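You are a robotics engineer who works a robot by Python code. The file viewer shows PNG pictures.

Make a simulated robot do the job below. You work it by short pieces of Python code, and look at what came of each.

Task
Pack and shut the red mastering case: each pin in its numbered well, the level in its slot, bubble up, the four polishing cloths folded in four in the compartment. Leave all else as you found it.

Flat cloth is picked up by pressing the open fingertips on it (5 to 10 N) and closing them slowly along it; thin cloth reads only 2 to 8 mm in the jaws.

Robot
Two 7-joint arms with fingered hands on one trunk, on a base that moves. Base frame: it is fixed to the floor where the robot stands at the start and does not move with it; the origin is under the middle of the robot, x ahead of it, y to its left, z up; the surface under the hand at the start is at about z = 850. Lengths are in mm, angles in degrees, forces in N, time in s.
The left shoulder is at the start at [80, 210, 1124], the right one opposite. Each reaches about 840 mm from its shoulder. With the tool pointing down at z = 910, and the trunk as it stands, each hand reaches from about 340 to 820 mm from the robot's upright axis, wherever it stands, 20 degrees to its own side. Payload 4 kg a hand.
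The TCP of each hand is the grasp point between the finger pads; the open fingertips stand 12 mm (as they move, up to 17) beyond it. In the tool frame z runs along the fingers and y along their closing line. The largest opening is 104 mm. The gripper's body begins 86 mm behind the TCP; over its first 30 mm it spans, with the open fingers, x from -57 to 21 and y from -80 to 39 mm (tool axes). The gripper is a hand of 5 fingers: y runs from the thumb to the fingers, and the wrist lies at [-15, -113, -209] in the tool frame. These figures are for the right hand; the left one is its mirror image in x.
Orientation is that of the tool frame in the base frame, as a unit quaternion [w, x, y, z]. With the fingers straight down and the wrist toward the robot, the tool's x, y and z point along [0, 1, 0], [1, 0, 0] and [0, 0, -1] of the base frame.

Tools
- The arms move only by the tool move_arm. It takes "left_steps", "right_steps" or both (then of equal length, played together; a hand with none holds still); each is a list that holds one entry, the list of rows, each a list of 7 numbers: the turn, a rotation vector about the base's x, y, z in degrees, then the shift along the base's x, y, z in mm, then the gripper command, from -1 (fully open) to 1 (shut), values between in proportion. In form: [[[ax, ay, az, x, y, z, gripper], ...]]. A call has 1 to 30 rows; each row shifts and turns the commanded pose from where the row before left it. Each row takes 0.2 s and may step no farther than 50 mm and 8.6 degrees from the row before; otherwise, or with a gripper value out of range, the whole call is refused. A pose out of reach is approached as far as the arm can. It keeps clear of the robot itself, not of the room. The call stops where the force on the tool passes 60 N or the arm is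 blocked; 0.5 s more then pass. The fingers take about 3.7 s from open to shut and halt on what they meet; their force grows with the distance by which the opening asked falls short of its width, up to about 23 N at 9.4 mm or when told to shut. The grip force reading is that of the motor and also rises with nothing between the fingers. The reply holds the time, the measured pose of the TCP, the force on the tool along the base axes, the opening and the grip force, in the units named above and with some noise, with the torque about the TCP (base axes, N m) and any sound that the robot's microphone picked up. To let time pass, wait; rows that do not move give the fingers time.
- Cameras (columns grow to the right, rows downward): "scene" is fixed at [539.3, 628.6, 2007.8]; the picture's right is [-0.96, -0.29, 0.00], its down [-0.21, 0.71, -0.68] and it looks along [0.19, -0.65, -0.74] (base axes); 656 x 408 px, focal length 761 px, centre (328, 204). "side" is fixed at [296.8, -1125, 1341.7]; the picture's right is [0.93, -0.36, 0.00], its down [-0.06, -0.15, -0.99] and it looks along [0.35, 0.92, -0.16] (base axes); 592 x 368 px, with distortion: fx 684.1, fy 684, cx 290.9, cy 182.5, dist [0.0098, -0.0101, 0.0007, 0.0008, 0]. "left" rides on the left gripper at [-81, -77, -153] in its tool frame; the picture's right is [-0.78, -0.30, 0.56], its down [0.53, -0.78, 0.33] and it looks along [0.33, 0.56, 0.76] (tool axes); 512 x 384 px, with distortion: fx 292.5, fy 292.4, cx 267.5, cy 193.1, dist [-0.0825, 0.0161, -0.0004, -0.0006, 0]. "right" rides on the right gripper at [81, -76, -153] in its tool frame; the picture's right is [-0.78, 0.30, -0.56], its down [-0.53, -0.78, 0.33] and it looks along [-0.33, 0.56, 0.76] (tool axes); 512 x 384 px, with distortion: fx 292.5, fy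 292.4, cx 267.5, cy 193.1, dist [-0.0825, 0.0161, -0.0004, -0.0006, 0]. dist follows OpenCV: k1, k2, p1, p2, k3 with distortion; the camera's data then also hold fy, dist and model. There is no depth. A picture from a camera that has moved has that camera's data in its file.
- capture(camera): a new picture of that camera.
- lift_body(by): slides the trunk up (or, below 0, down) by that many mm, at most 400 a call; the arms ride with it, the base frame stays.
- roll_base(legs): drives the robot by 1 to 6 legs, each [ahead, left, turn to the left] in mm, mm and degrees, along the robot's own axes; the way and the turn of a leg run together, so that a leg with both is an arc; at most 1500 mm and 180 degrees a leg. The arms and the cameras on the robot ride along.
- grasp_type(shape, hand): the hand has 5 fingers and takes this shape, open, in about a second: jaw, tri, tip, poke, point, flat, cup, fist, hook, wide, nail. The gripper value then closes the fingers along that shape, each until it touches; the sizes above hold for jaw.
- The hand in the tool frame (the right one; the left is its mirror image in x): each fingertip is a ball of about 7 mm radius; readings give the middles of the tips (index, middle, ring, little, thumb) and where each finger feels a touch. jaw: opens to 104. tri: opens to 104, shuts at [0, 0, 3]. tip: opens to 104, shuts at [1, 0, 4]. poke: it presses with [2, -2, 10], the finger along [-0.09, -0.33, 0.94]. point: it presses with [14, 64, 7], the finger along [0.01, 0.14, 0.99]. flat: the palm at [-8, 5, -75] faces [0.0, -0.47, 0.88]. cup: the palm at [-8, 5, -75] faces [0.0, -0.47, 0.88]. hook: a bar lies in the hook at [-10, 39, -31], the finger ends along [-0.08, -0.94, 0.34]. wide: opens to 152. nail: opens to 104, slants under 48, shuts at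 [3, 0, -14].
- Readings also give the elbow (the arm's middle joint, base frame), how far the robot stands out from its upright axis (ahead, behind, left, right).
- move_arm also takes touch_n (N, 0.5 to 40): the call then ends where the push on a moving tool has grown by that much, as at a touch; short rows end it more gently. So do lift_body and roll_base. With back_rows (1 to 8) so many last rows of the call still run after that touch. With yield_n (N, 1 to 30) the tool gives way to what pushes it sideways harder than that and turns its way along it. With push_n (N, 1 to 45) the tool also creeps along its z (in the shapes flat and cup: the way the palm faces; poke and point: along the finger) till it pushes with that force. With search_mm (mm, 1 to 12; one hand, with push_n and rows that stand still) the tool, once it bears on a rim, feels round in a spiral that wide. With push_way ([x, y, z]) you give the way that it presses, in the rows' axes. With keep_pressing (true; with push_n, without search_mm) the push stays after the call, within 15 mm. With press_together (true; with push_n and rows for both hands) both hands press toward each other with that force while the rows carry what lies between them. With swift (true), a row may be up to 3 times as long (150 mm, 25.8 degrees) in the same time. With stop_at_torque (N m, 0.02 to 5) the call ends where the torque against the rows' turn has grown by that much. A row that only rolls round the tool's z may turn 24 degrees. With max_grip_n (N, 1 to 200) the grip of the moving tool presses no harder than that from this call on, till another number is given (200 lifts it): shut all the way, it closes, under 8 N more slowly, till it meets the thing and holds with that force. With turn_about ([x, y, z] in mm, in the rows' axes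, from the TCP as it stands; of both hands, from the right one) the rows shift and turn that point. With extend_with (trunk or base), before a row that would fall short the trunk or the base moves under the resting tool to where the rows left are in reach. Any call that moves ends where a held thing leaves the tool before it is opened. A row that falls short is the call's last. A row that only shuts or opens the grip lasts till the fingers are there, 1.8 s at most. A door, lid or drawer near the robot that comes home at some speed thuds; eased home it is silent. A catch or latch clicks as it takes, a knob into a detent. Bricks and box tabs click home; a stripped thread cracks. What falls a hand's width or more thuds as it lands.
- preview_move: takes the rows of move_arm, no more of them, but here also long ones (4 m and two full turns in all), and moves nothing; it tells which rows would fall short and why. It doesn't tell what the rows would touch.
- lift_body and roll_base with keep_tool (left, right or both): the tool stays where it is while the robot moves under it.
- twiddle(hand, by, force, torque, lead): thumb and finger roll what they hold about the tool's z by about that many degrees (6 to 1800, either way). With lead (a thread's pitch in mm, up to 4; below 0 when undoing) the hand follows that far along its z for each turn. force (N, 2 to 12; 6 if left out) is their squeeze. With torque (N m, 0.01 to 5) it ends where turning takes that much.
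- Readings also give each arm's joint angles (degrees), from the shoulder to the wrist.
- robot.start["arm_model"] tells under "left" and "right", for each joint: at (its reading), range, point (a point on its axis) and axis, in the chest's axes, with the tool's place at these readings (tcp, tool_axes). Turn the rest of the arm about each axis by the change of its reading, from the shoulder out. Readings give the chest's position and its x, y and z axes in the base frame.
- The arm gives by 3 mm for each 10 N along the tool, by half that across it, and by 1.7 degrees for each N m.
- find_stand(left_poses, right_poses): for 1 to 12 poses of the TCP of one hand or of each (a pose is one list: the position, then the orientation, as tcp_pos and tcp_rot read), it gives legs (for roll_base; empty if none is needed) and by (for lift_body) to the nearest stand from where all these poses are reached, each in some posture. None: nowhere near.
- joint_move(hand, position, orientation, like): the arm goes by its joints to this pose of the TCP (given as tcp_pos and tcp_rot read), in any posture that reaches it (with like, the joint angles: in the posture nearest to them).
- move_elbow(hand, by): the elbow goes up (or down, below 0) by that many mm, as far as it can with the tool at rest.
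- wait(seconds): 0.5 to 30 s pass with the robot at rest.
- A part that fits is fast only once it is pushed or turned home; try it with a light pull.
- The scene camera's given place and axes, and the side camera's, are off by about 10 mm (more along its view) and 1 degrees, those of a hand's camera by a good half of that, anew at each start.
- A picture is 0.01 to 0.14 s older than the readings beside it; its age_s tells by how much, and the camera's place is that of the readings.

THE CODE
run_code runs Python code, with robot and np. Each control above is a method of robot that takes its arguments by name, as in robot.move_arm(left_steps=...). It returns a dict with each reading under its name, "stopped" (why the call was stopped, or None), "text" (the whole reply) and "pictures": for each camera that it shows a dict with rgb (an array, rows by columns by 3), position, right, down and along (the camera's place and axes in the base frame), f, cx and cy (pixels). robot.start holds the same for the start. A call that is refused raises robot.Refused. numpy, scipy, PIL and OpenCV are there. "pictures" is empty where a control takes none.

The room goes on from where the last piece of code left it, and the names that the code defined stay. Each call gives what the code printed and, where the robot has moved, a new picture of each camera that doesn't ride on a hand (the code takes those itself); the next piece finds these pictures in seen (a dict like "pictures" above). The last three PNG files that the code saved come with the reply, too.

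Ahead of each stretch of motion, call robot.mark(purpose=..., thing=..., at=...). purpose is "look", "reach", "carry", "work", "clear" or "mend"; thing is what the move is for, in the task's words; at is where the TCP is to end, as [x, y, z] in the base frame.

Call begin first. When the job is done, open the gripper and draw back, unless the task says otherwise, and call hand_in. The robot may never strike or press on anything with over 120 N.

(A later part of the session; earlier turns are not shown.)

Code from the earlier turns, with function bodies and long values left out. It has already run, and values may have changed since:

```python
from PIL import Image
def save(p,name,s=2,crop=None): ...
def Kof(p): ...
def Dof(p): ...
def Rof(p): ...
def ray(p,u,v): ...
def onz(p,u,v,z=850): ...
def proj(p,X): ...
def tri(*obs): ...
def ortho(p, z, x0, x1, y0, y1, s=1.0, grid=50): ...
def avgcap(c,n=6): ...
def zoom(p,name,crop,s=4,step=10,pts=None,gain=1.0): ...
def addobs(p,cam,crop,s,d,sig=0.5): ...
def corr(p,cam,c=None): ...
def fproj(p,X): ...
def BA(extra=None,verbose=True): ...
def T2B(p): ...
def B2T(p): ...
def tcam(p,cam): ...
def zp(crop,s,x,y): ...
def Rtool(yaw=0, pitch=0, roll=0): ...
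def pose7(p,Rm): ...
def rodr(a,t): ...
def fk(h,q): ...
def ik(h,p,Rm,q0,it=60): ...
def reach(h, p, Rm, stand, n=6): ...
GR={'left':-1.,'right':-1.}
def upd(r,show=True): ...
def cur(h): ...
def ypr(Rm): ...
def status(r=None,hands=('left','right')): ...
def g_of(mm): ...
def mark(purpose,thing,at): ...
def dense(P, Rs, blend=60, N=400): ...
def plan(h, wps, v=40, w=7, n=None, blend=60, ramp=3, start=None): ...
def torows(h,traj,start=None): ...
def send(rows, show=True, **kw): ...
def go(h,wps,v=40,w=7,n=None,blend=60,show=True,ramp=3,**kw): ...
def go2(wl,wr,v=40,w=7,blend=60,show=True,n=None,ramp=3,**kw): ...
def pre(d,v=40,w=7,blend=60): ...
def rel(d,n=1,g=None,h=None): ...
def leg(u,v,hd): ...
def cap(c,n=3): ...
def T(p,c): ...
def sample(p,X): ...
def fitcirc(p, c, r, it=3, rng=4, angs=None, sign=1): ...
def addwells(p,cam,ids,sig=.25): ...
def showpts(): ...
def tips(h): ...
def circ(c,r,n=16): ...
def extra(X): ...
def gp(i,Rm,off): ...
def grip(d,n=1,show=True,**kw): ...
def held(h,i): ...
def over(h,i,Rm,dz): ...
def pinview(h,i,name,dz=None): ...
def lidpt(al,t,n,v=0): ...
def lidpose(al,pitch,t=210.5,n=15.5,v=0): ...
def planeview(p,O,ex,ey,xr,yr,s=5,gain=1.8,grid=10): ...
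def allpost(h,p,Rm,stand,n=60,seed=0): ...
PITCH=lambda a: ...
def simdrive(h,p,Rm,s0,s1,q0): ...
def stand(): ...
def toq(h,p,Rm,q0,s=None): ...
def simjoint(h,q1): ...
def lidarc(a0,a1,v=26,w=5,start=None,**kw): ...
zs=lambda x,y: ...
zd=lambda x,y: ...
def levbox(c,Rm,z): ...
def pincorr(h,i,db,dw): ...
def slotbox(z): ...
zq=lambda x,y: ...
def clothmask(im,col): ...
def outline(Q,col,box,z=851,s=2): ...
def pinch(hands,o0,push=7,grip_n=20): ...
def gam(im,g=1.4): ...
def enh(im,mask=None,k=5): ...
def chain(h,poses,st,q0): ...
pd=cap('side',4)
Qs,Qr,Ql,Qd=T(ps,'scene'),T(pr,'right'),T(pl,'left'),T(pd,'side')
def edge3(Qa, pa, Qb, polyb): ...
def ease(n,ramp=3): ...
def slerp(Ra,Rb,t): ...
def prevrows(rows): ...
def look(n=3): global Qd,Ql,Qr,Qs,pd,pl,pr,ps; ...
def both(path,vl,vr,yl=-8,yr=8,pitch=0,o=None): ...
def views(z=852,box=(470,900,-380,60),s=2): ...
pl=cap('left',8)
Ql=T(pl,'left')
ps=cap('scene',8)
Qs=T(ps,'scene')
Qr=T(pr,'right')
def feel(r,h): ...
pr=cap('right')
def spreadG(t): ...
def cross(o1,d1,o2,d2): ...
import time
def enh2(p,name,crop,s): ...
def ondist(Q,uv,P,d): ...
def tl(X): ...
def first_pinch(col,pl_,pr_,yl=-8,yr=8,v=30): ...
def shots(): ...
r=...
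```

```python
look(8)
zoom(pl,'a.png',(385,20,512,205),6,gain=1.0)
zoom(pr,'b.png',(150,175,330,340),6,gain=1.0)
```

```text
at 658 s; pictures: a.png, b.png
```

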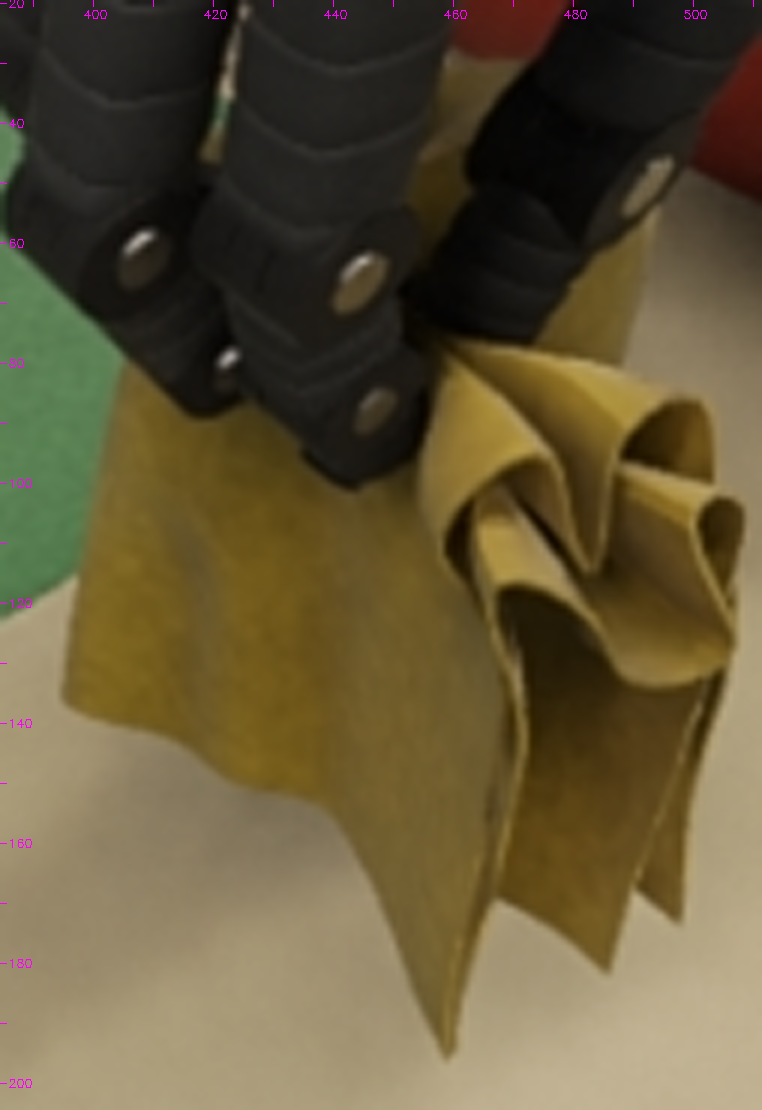

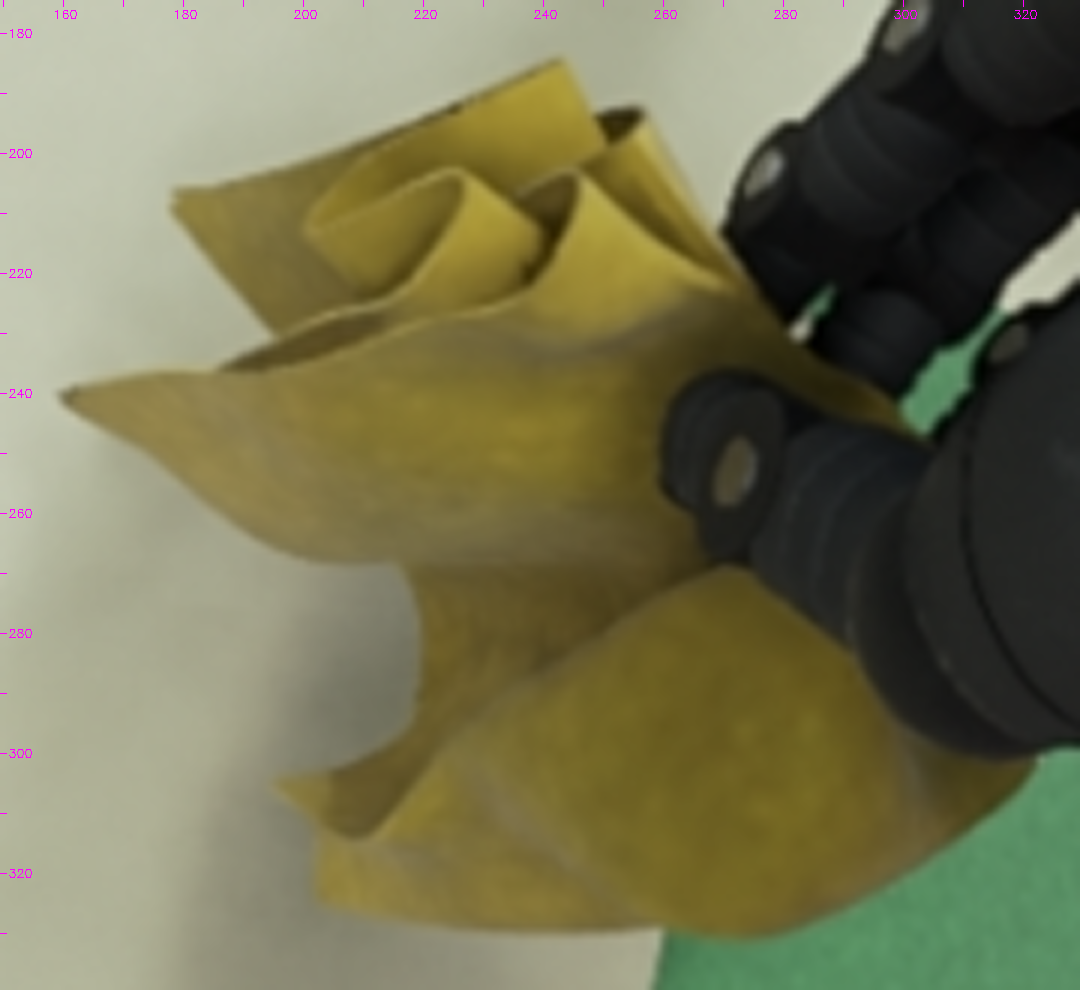

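```python
R0=Rtool(0,0,0)
wr=[((640,490,1020),Rtool(52,0,0),None),((632,300,1015),Rtool(8,0,0),None),((642,128,988),R0,None),((705,128,962),None,None),((748,128,929),None,None),((785,128,906),None,None),((818,128,899),None,None)]
pre({'right':wr},v=30,w=7,blend=40)
st=stand();chain('right',[(np.array(p,float),Rm if Rm is not None else R0) for p,Rm,_ in wr],st,[11,72,-71,69,86,-68,-34])
```

```text
27 rows: every row is in reach
right fingertips at the last pose, as now bent (base frame): [[837.0, -81.0, 895.0], [831.0, -96.0, 896.0], [822.0, -111.0, 898.0], [821.0, -125.0, 911.0], [821.0, -79.0, 898.0]]
    r [ 640.  490. 1020.] [52. -0.  0.] err 0.1 q [ 38.  72. -75. 102.  70. -71.   7.] elb [ 452.  138. 1132.]
    r [ 632.  300. 1015.] [ 8. -0.  0.] err 0.0 q [ 67.  68. -77. 115.  54. -79.  33.] elb [ 330.   65. 1116.]
    r [642. 128. 988.] [ 0. -0.  0.] err 0.2 q [ 85.  67. -76.  99.  63. -69.   8.] elb [ 248.   54. 1107.]
    r [705. 128. 962.] [ 0. -0.  0.] err 0.1 q [ 73.  67. -76.  85.  61. -64.   7.] elb [ 302.   60. 1108.]
    r [748. 128. 929.] [ 0. -0.  0.] err 0.1 q [ 65.  66. -77.  73.  60. -58.   5.] elb [ 338.   74. 1103.]
    r [785. 128. 906.] [ 0. -0.  0.] err 0.1 q [ 57.  66. -76.  62.  61. -54.   2.] elb [ 372.   89. 1103.]
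    r [818. 128. 899.] [ 0. -0.  0.] err 0.1 q [ 50.  67. -74.  51.  64. -51.  -2.] elb [ 404.  105. 1111.]
at 658 s; pictures: scene, side
```

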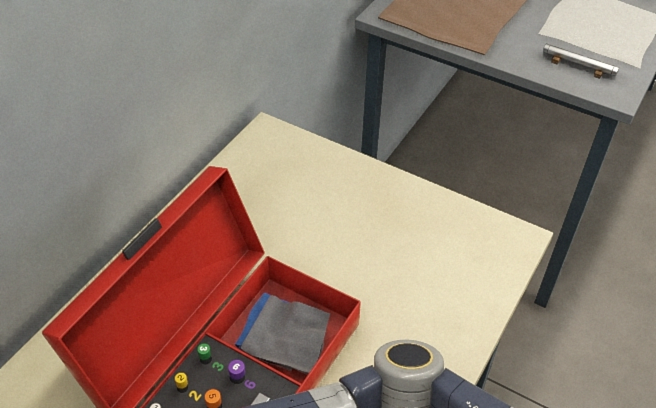

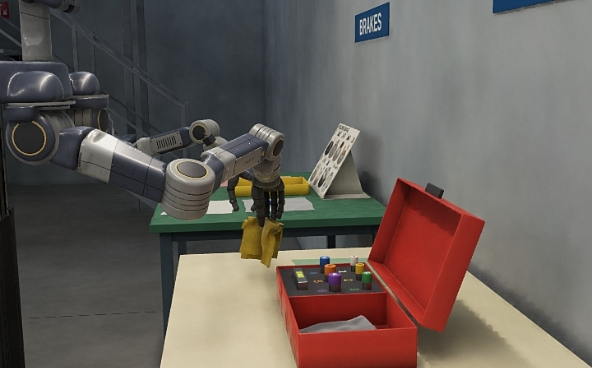

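```python
mark('carry','yellow polishing cloth',(818,128,899))
r=go('right',wr[:5],v=30,w=7,blend=40)
look(4)
Image.fromarray(gam(pr['rgb'])).resize((1024,768),Image.BICUBIC).save('a.png')
zoom(ps,'b.png',(220,230,420,408),5,gain=1.2)
zoom(pd,'c.png',(250,250,430,368),6,gain=1.4)
```

```text
> right joints allow a turn about the tool's z of: [130.0, -80.0]
t 663.9 base [162.4 538.4] 0.0 chest z 1230.7
  l [645.  788.  985.4] [ -8.1   0.  -14.9] F [0.2 0.6 1.3] gap 30.6 gf 0.1 elb [ 288. 1010. 1096.] q [76, 64, -80, 106, 68, -66, 22]
  r [748.  127.9 928.5] [ 0.2 -0.4 -0.1] F [-0.2  0.8 -0.4] gap 4.4 gf 20.0 elb [ 338.   72. 1101.] q [65, 65, -76, 74, 59, -59, 5]
at 664 s; pictures: scene, side, a.png, b.png, c.png
```

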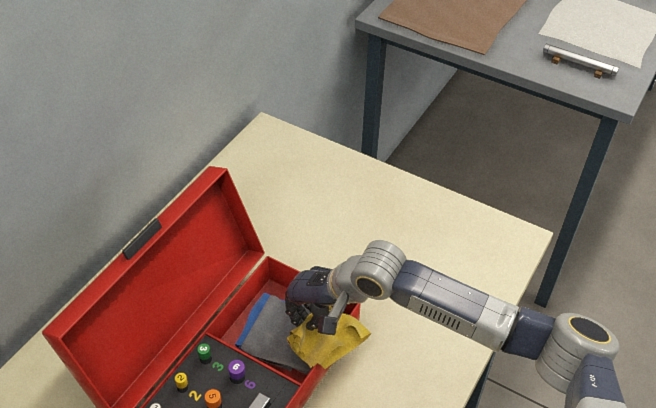

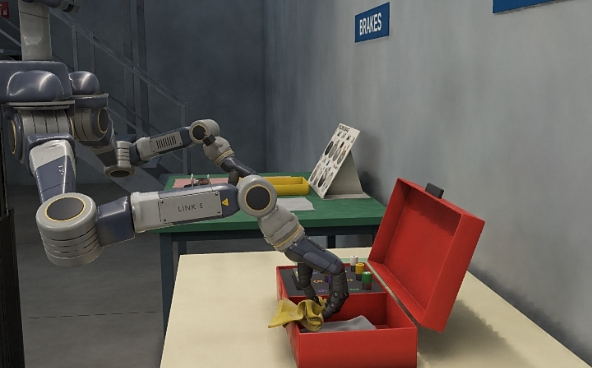

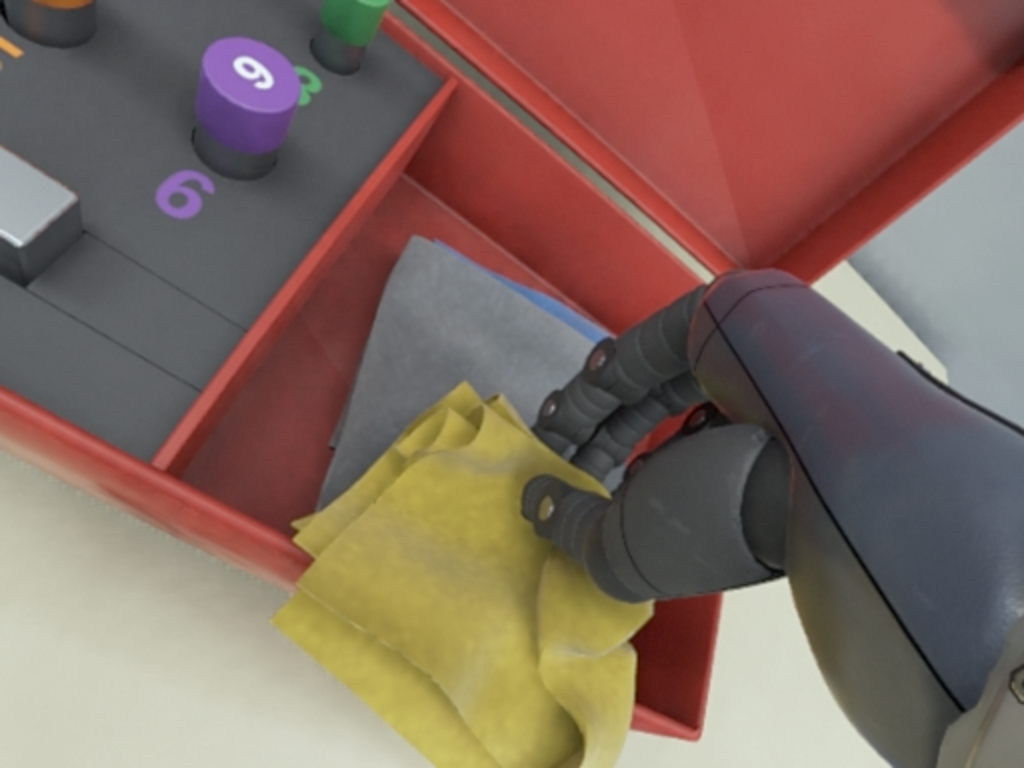

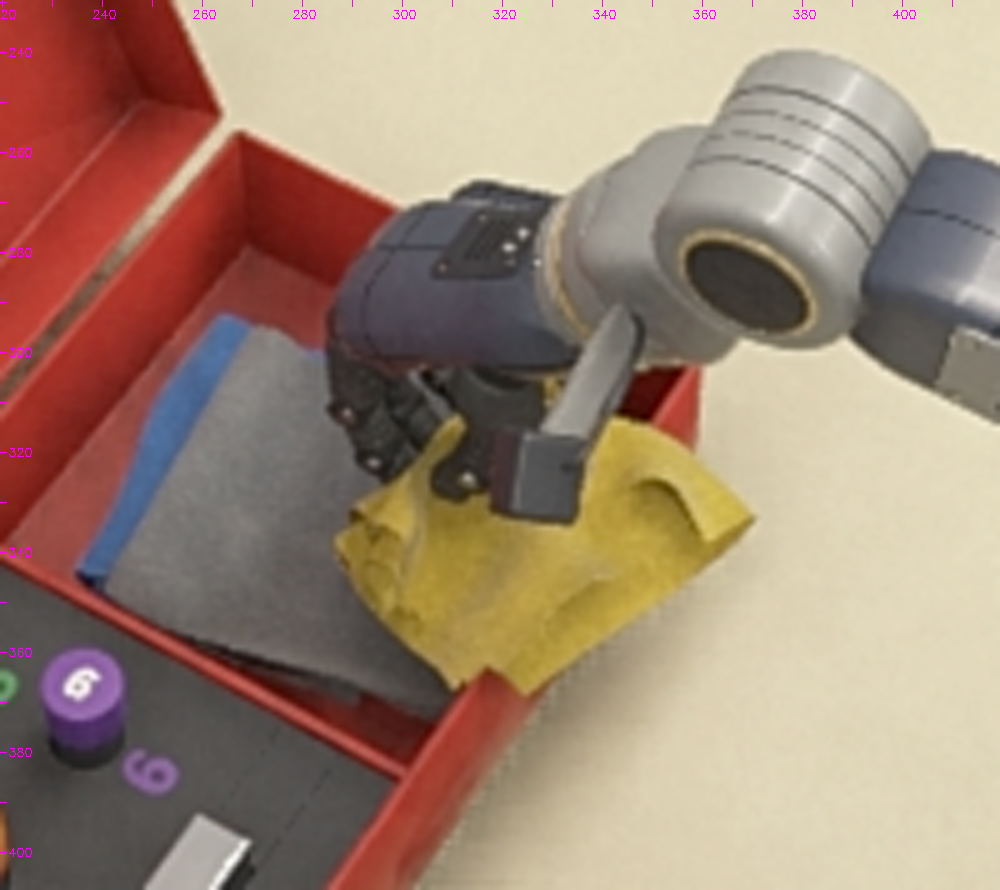

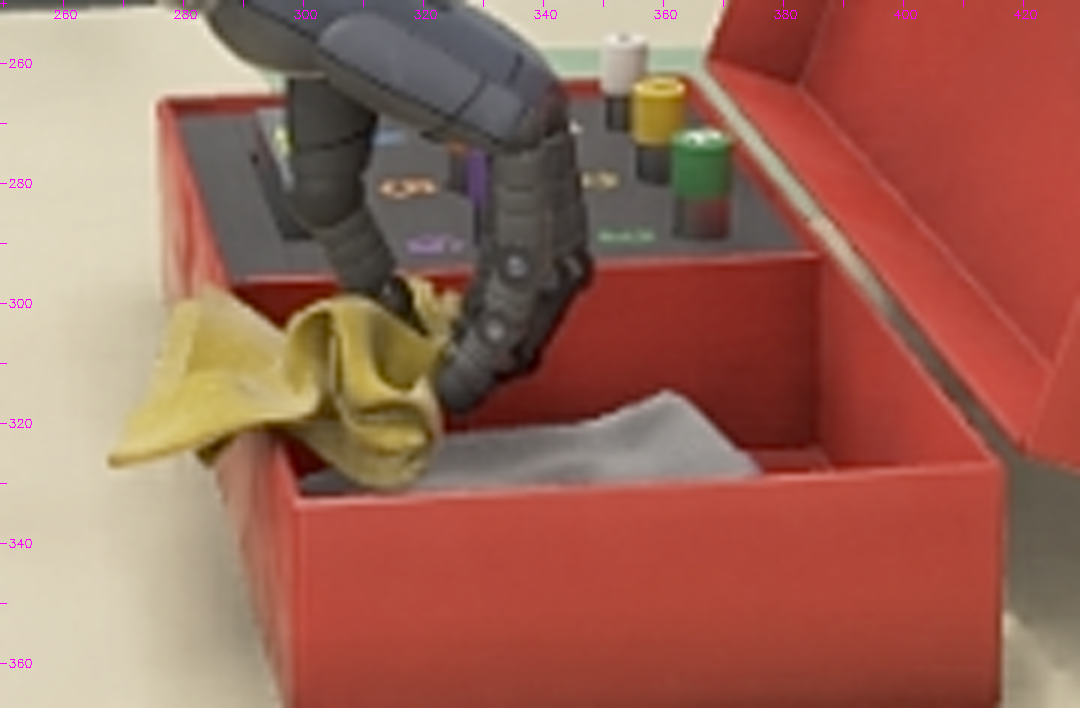

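```python
r=go('right',[((783,130,906),None,None),((815,131,897),None,None)],v=14,blend=30,ramp=2)
look(3)
Image.fromarray(gam(pr['rgb'])).resize((1024,768),Image.BICUBIC).save('a.png')
zoom(pd,'b.png',(270,270,430,350),7,gain=1.4)
```

```text
> right joints allow a turn about the tool's z of: [100.0, -40.0]
t 665.8 base [162.4 538.4] 0.0 chest z 1230.7
  l [645.  788.1 985.3] [ -8.1   0.  -14.9] F [0.1 0.7 1.3] gap 30.6 gf 0.1 elb [ 288. 1010. 1096.] q [76, 64, -80, 106, 68, -66, 22]
  r [814.3 131.1 897.5] [ 0.2 -0.5 -0.1] F [ 0.7  1.  -1.1] gap 4.4 gf 20.3 elb [ 399.  104. 1105.] q [50, 66, -72, 53, 61, -52, -1]
at 666 s; pictures: scene, side, a.png, b.png
```

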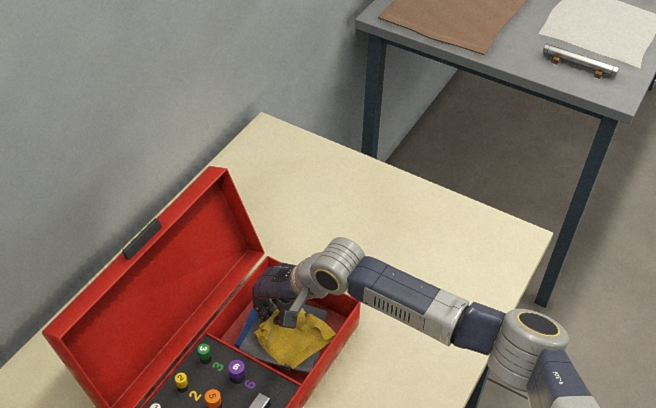

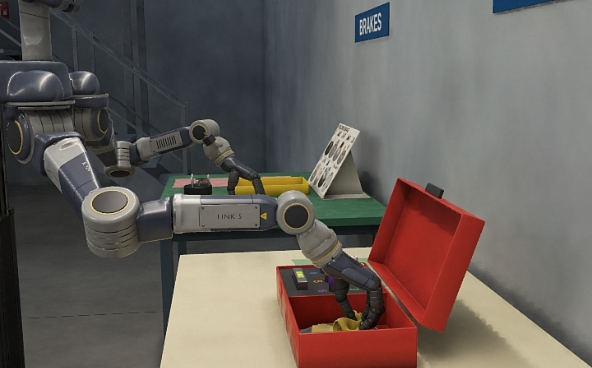

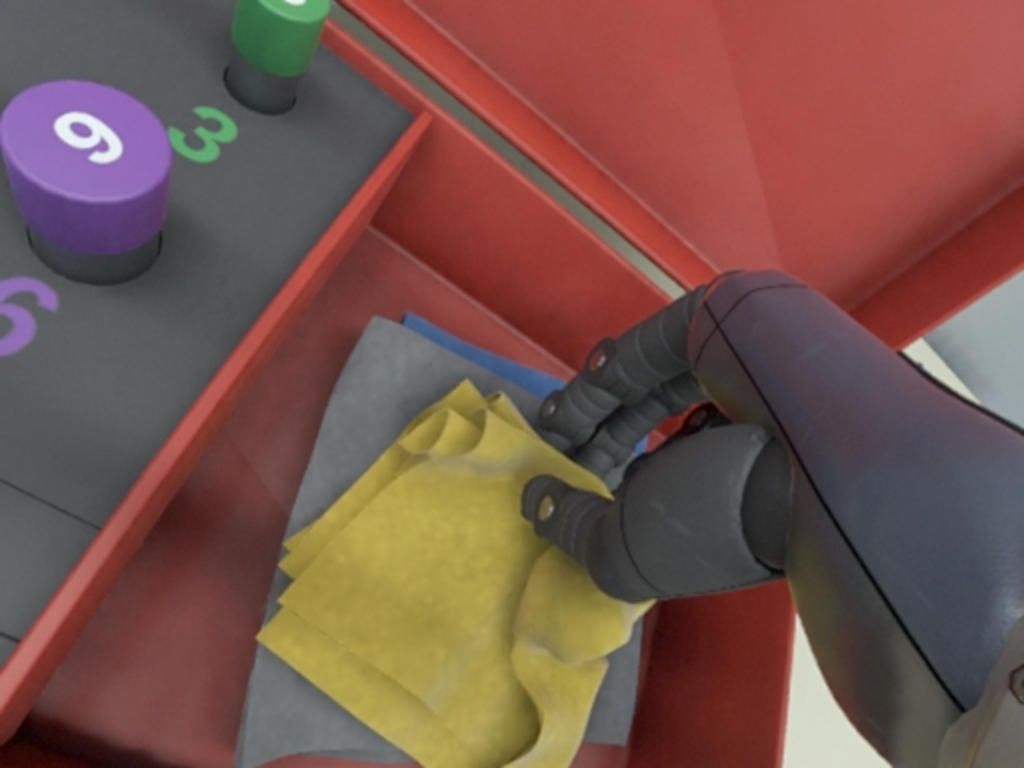

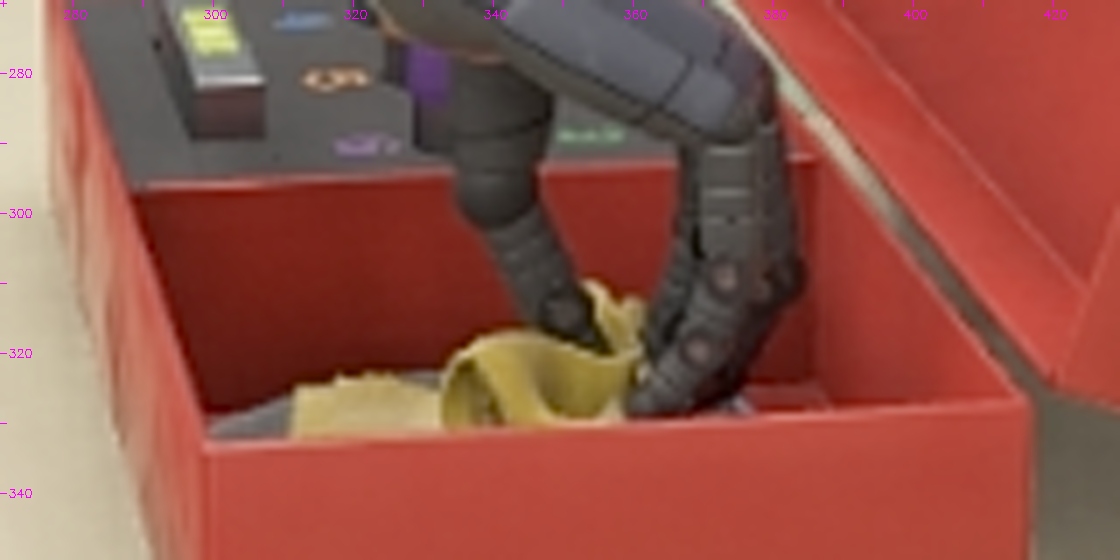

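```python
mark('clear','yellow polishing cloth',(770,140,1020))
r=send({'right':rel((6,0,-5),4,g_of(30),'right')},show=False)
r=go('right',[((830,131,906),None,None),((840,131,940),None,None),((765,120,1020),None,44)],v=16,blend=25)
time.sleep(1);look(5)
Image.fromarray(gam(pr['rgb'])).resize((1024,768),Image.BICUBIC).save('a.png')
Image.fromarray(gam(ortho(Qr,882,660,940,0,280,3))).save('b.png')
zoom(pd,'c.png',(270,270,430,350),7,gain=1.4)
```

```text
> right joints allow a turn about the tool's z of: [130.0, -70.0]
t 670.1 base [162.4 538.4] 0.0 chest z 1230.3
  l [645.1 788.2 985.1] [ -8.   -0.1 -14.9] F [-0.5 -0.3  1.6] gap 30.6 gf 0.0 elb [ 288. 1010. 1096.] q [76, 64, -80, 106, 68, -66, 22]
  r [ 765.2  119.9 1019.9] [ 0.2 -0.5 -0.2] F [ 0.6 -0.  -0.8] gap 43.2 gf 0.1 elb [ 364.   63. 1152.] q [61, 76, -70, 71, 66, -68, 5]
at 670 s; pictures: scene, side, a.png, b.png, c.png
```

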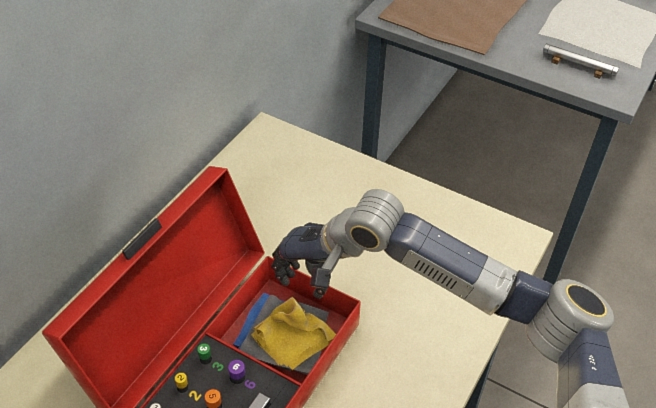

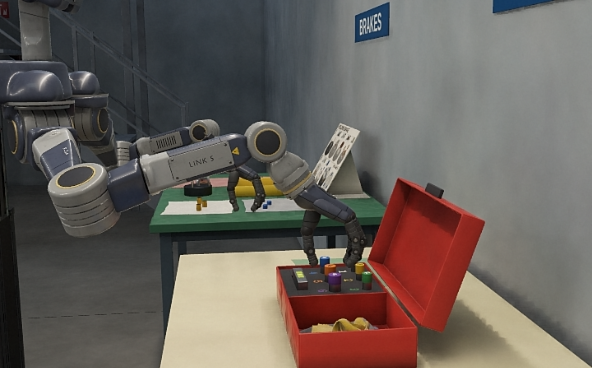

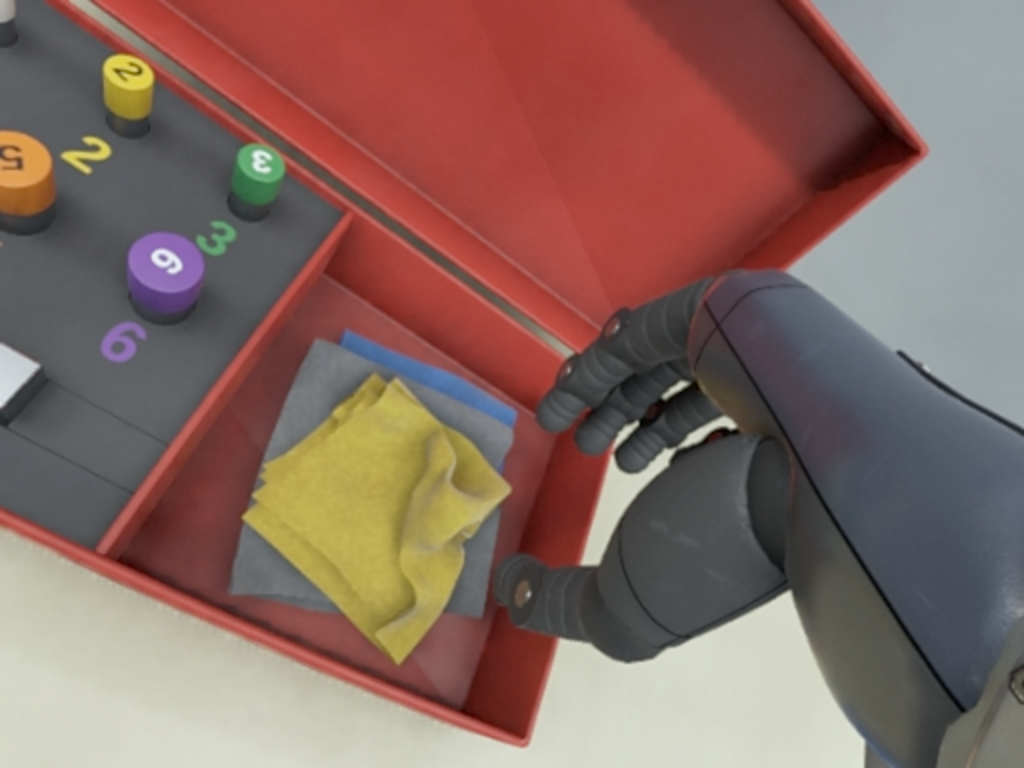

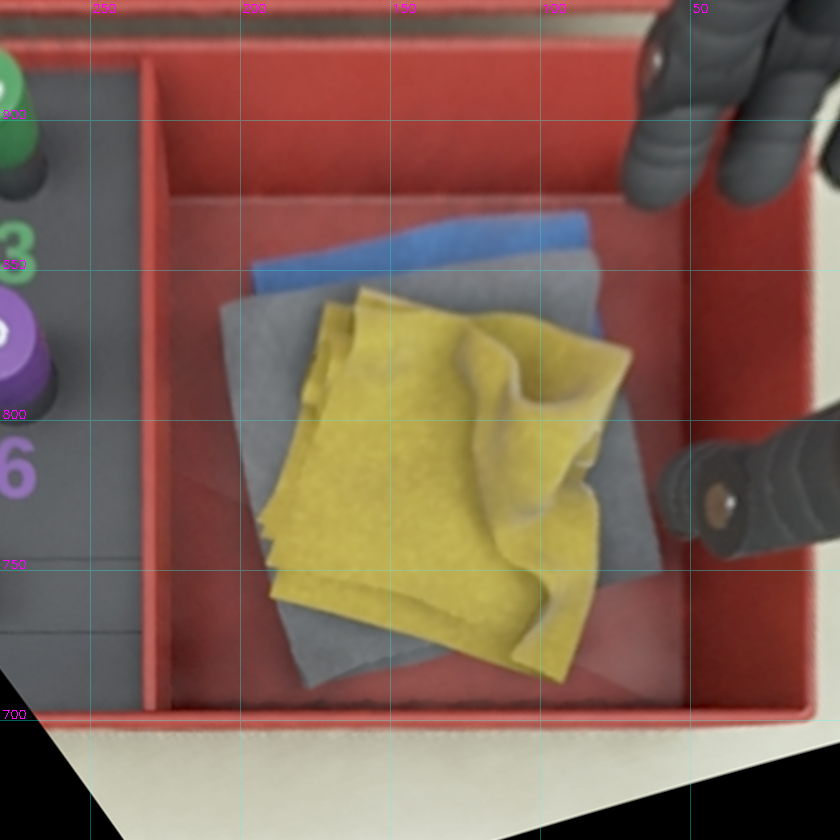

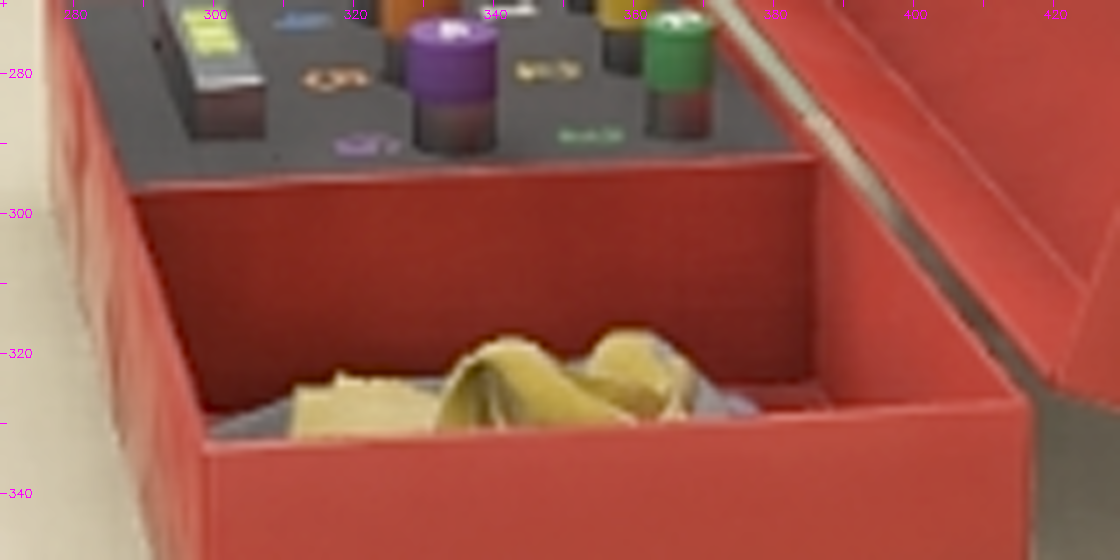

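```python
status()
look(1)
from PIL import Image
Image.fromarray(pr['rgb']).resize((1024,768),Image.LANCZOS).save('a.png')
Image.fromarray(ps['rgb']).resize((1312,816),Image.LANCZOS).save('b.png')
Image.fromarray(pl['rgb']).resize((1024,768),Image.LANCZOS).save('c.png')
```

```text
t 670.1 base [162.4 538.4] 0.0 chest z 1230.3
  l [645.1 788.2 985.1] [ -8.   -0.1 -14.9] F [-0.5 -0.3  1.6] gap 30.6 gf 0.0 elb [ 288. 1010. 1096.] q [76, 64, -80, 106, 68, -66, 22]
  r [ 765.2  119.9 1019.9] [ 0.2 -0.5 -0.2] F [ 0.6 -0.  -0.8] gap 43.2 gf 0.1 elb [ 364.   63. 1152.] q [61, 76, -70, 71, 66, -68, 5]
at 670 s; pictures: a.png, b.png, c.png
```

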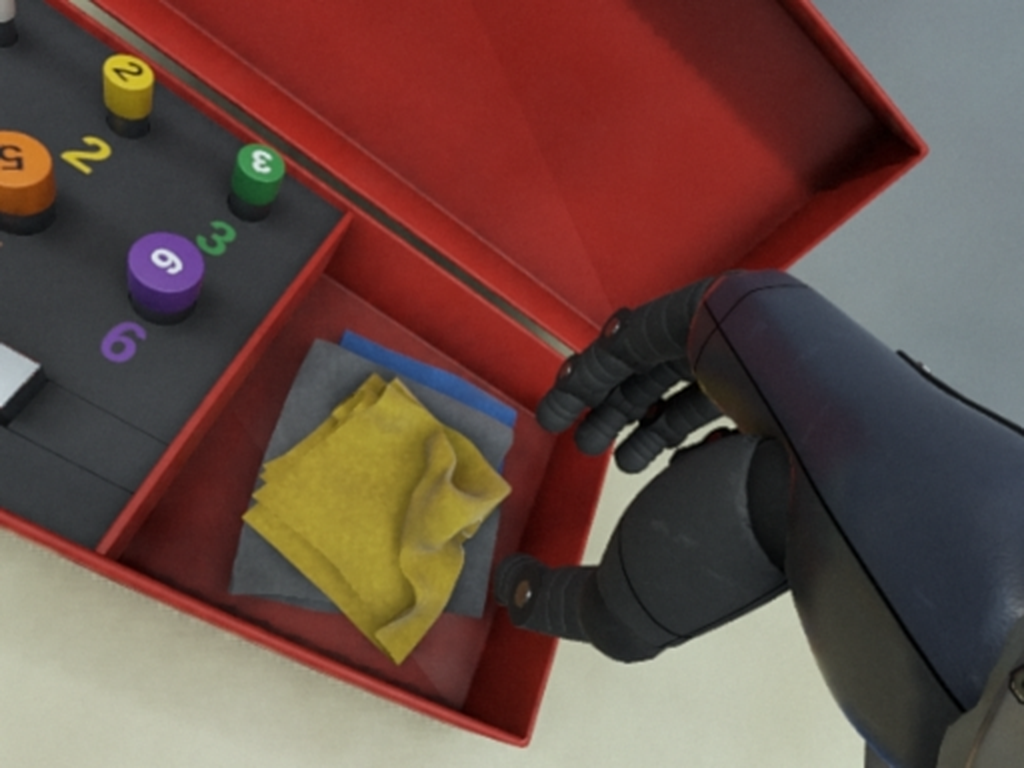

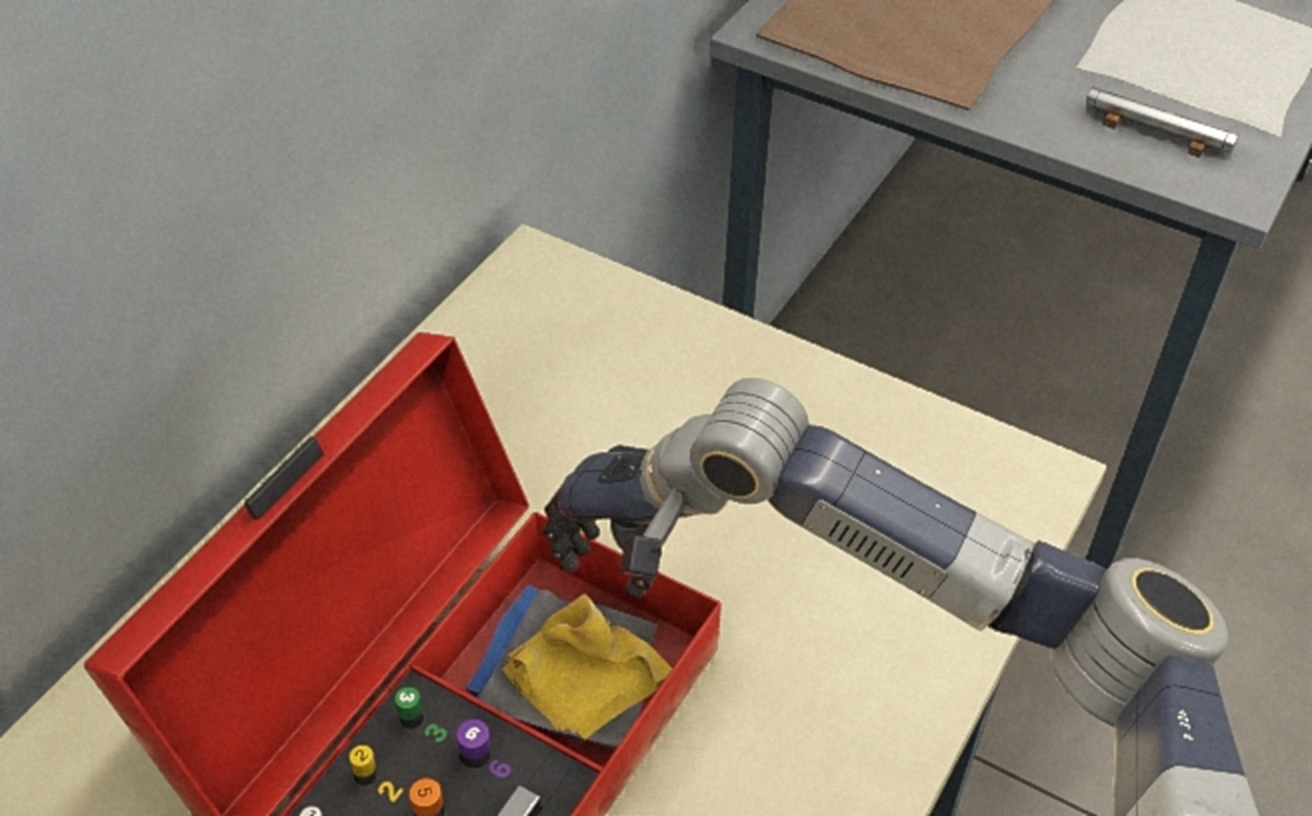

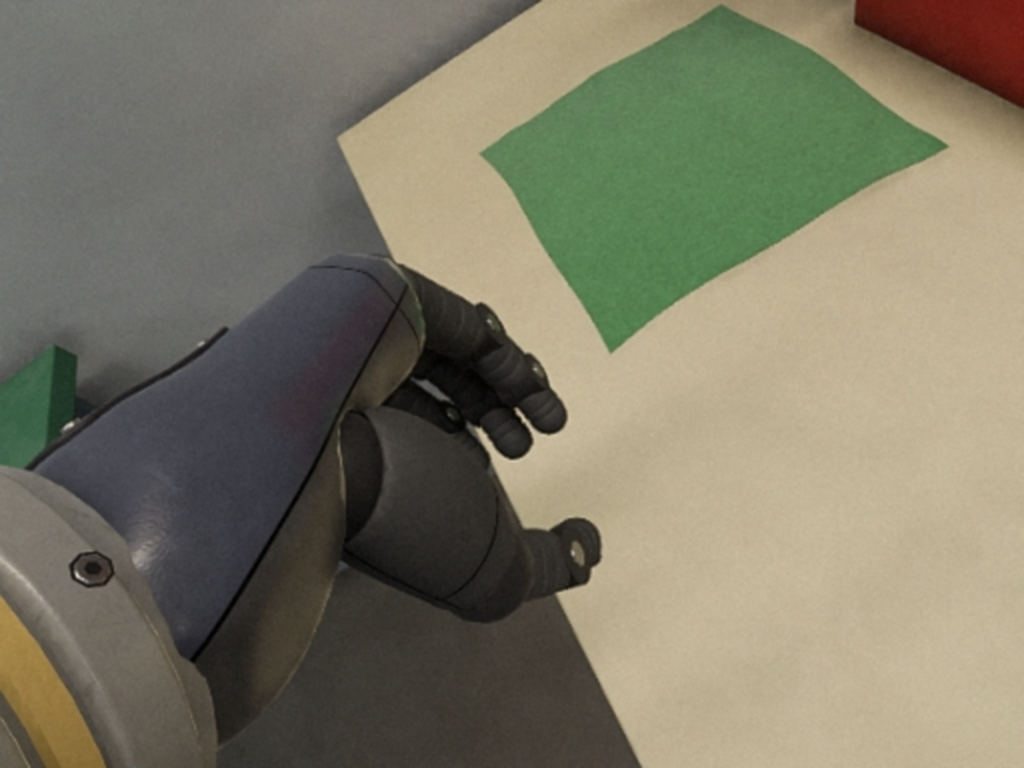

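```python
look(6)
zoom(pr,'a.png',(100,150,280,345),5,gain=1.5)
zoom(ps,'b.png',(225,275,355,385),8,gain=1.3)
Image.fromarray(np.hstack([gam(ortho(Qr,886,680,910,20,250,3)),gam(ortho(Qs,886,680,910,20,250,3))])).save('c.png')
```

```text
at 670 s; pictures: a.png, b.png, c.png
```

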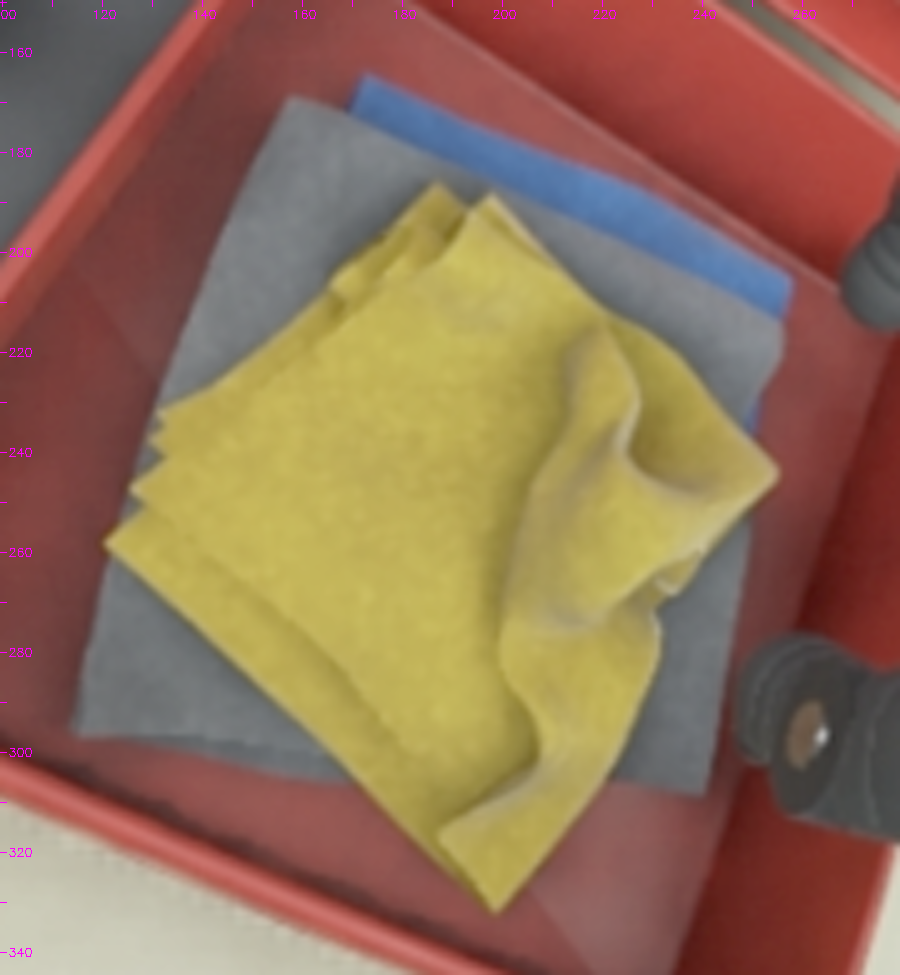

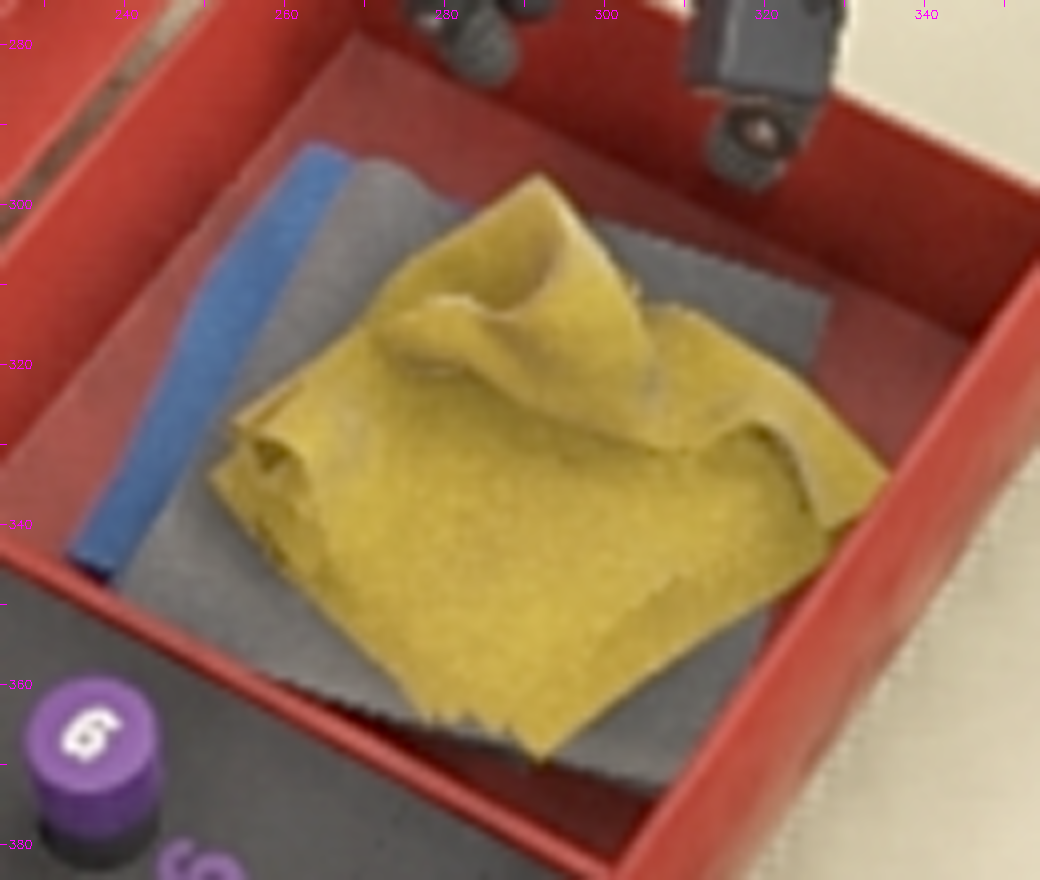

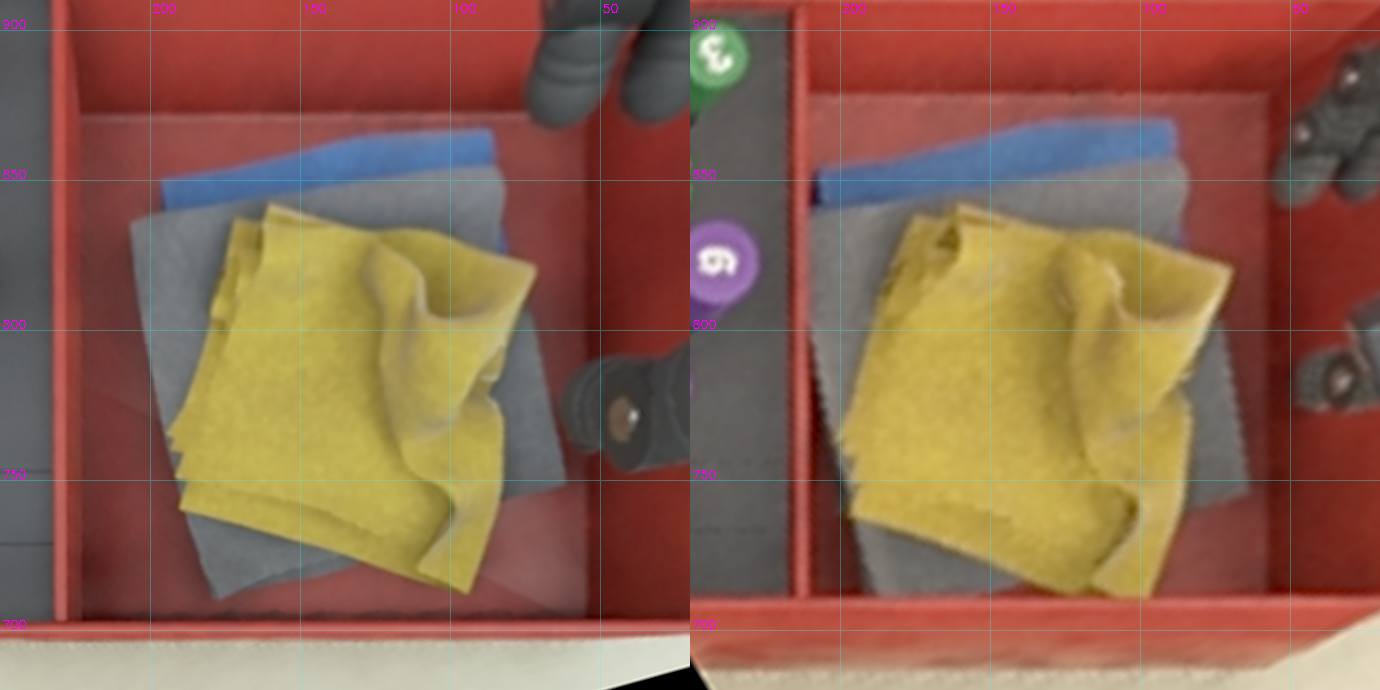

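```python
print(Qr['position'],Qs['position'],Qd['position'],Ql['position'])
print(proj(Qd,np.array([[820,75,905.],[700,35,920],[896,35,920]])))
Image.fromarray(pd['rgb']).resize((1184,736),Image.LANCZOS).save('a.png')
```

```text
[ 688.1  204.6 1172.4] [ 354.9  743.9 2024.7] [  575.  -1019.7  1340.9] [ 559.8  766.  1156.3]
[[366.2 329.3]
 [299.3 333.4]
 [416.6 327.2]]
at 670 s; pictures: a.png
```

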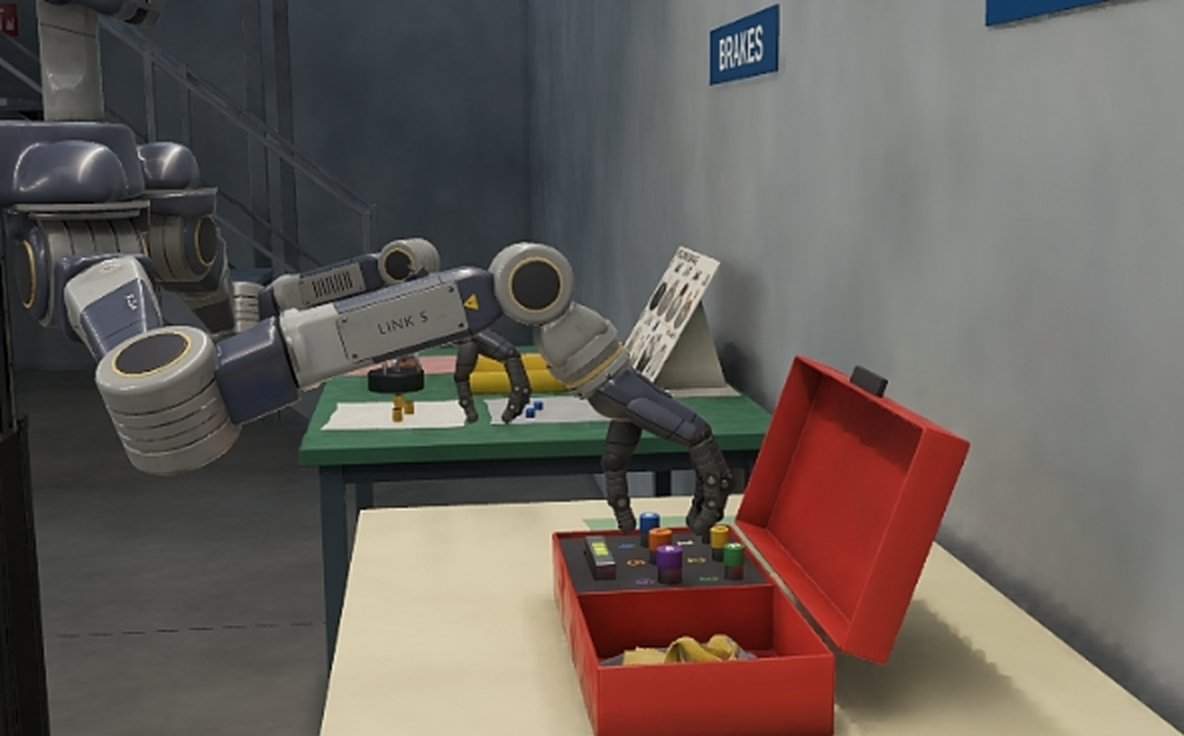

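```python
pd=cap('side',10);Qd=T(pd,'side')
zoom(pd,'a.png',(290,295,420,345),9,gain=1.5)
for nm,(a,b) in {'corner':((255,244),(292,296.5)),'ridge':((226,240),(284,314)),'ridge2':((219,214),(272,314))}.items():
    o,d=ray(Qr,*a)
    print(nm,tri((Qr,*a),(Qs,*b)))
    for z in (885,895,905,915):
        P=onz(Qr,*a,z);print('   ',z,np.round(P),proj(Qd,P),proj(Qs,P))
```

```text
corner (array([813.3,  79.5, 902.4]), [0.1, 0.1])
    885 [821.  72. 885.] [[367.3 341.2]] [[291.  297.2]]
    895 [817.  76. 895.] [[364.1 334.7]] [[291.6 296.9]]
    905 [812.  81. 905.] [[360.9 328.3]] [[292.2 296.5]]
    915 [807.  85. 915.] [[357.7 321.9]] [[292.9 296.1]]
ridge (array([817.1,  99.2, 866.6]), [2.0, 2.0])
    885 [807. 106. 885.] [[355.3 334.1]] [[287.  313.9]]
    895 [803. 109. 895.] [[352.6 328. ]] [[287.8 313.1]]
    905 [799. 113. 905.] [[349.9 322. ]] [[288.5 312.3]]
    915 [795. 116. 915.] [[347.2 316. ]] [[289.3 311.4]]
ridge2 (array([821.9, 130.4, 902.9]), [0.9, 0.9])
    885 [830. 126. 885.] [[365.3 329.2]] [[270.5 316.4]]
    895 [825. 129. 895.] [[362.3 323.5]] [[271.7 315.5]]
    905 [820. 131. 905.] [[359.3 317.7]] [[272.9 314.6]]
    915 [815. 134. 915.] [[356.3 312. ]] [[274.2 313.7]]
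at 670 s; pictures: a.png
```

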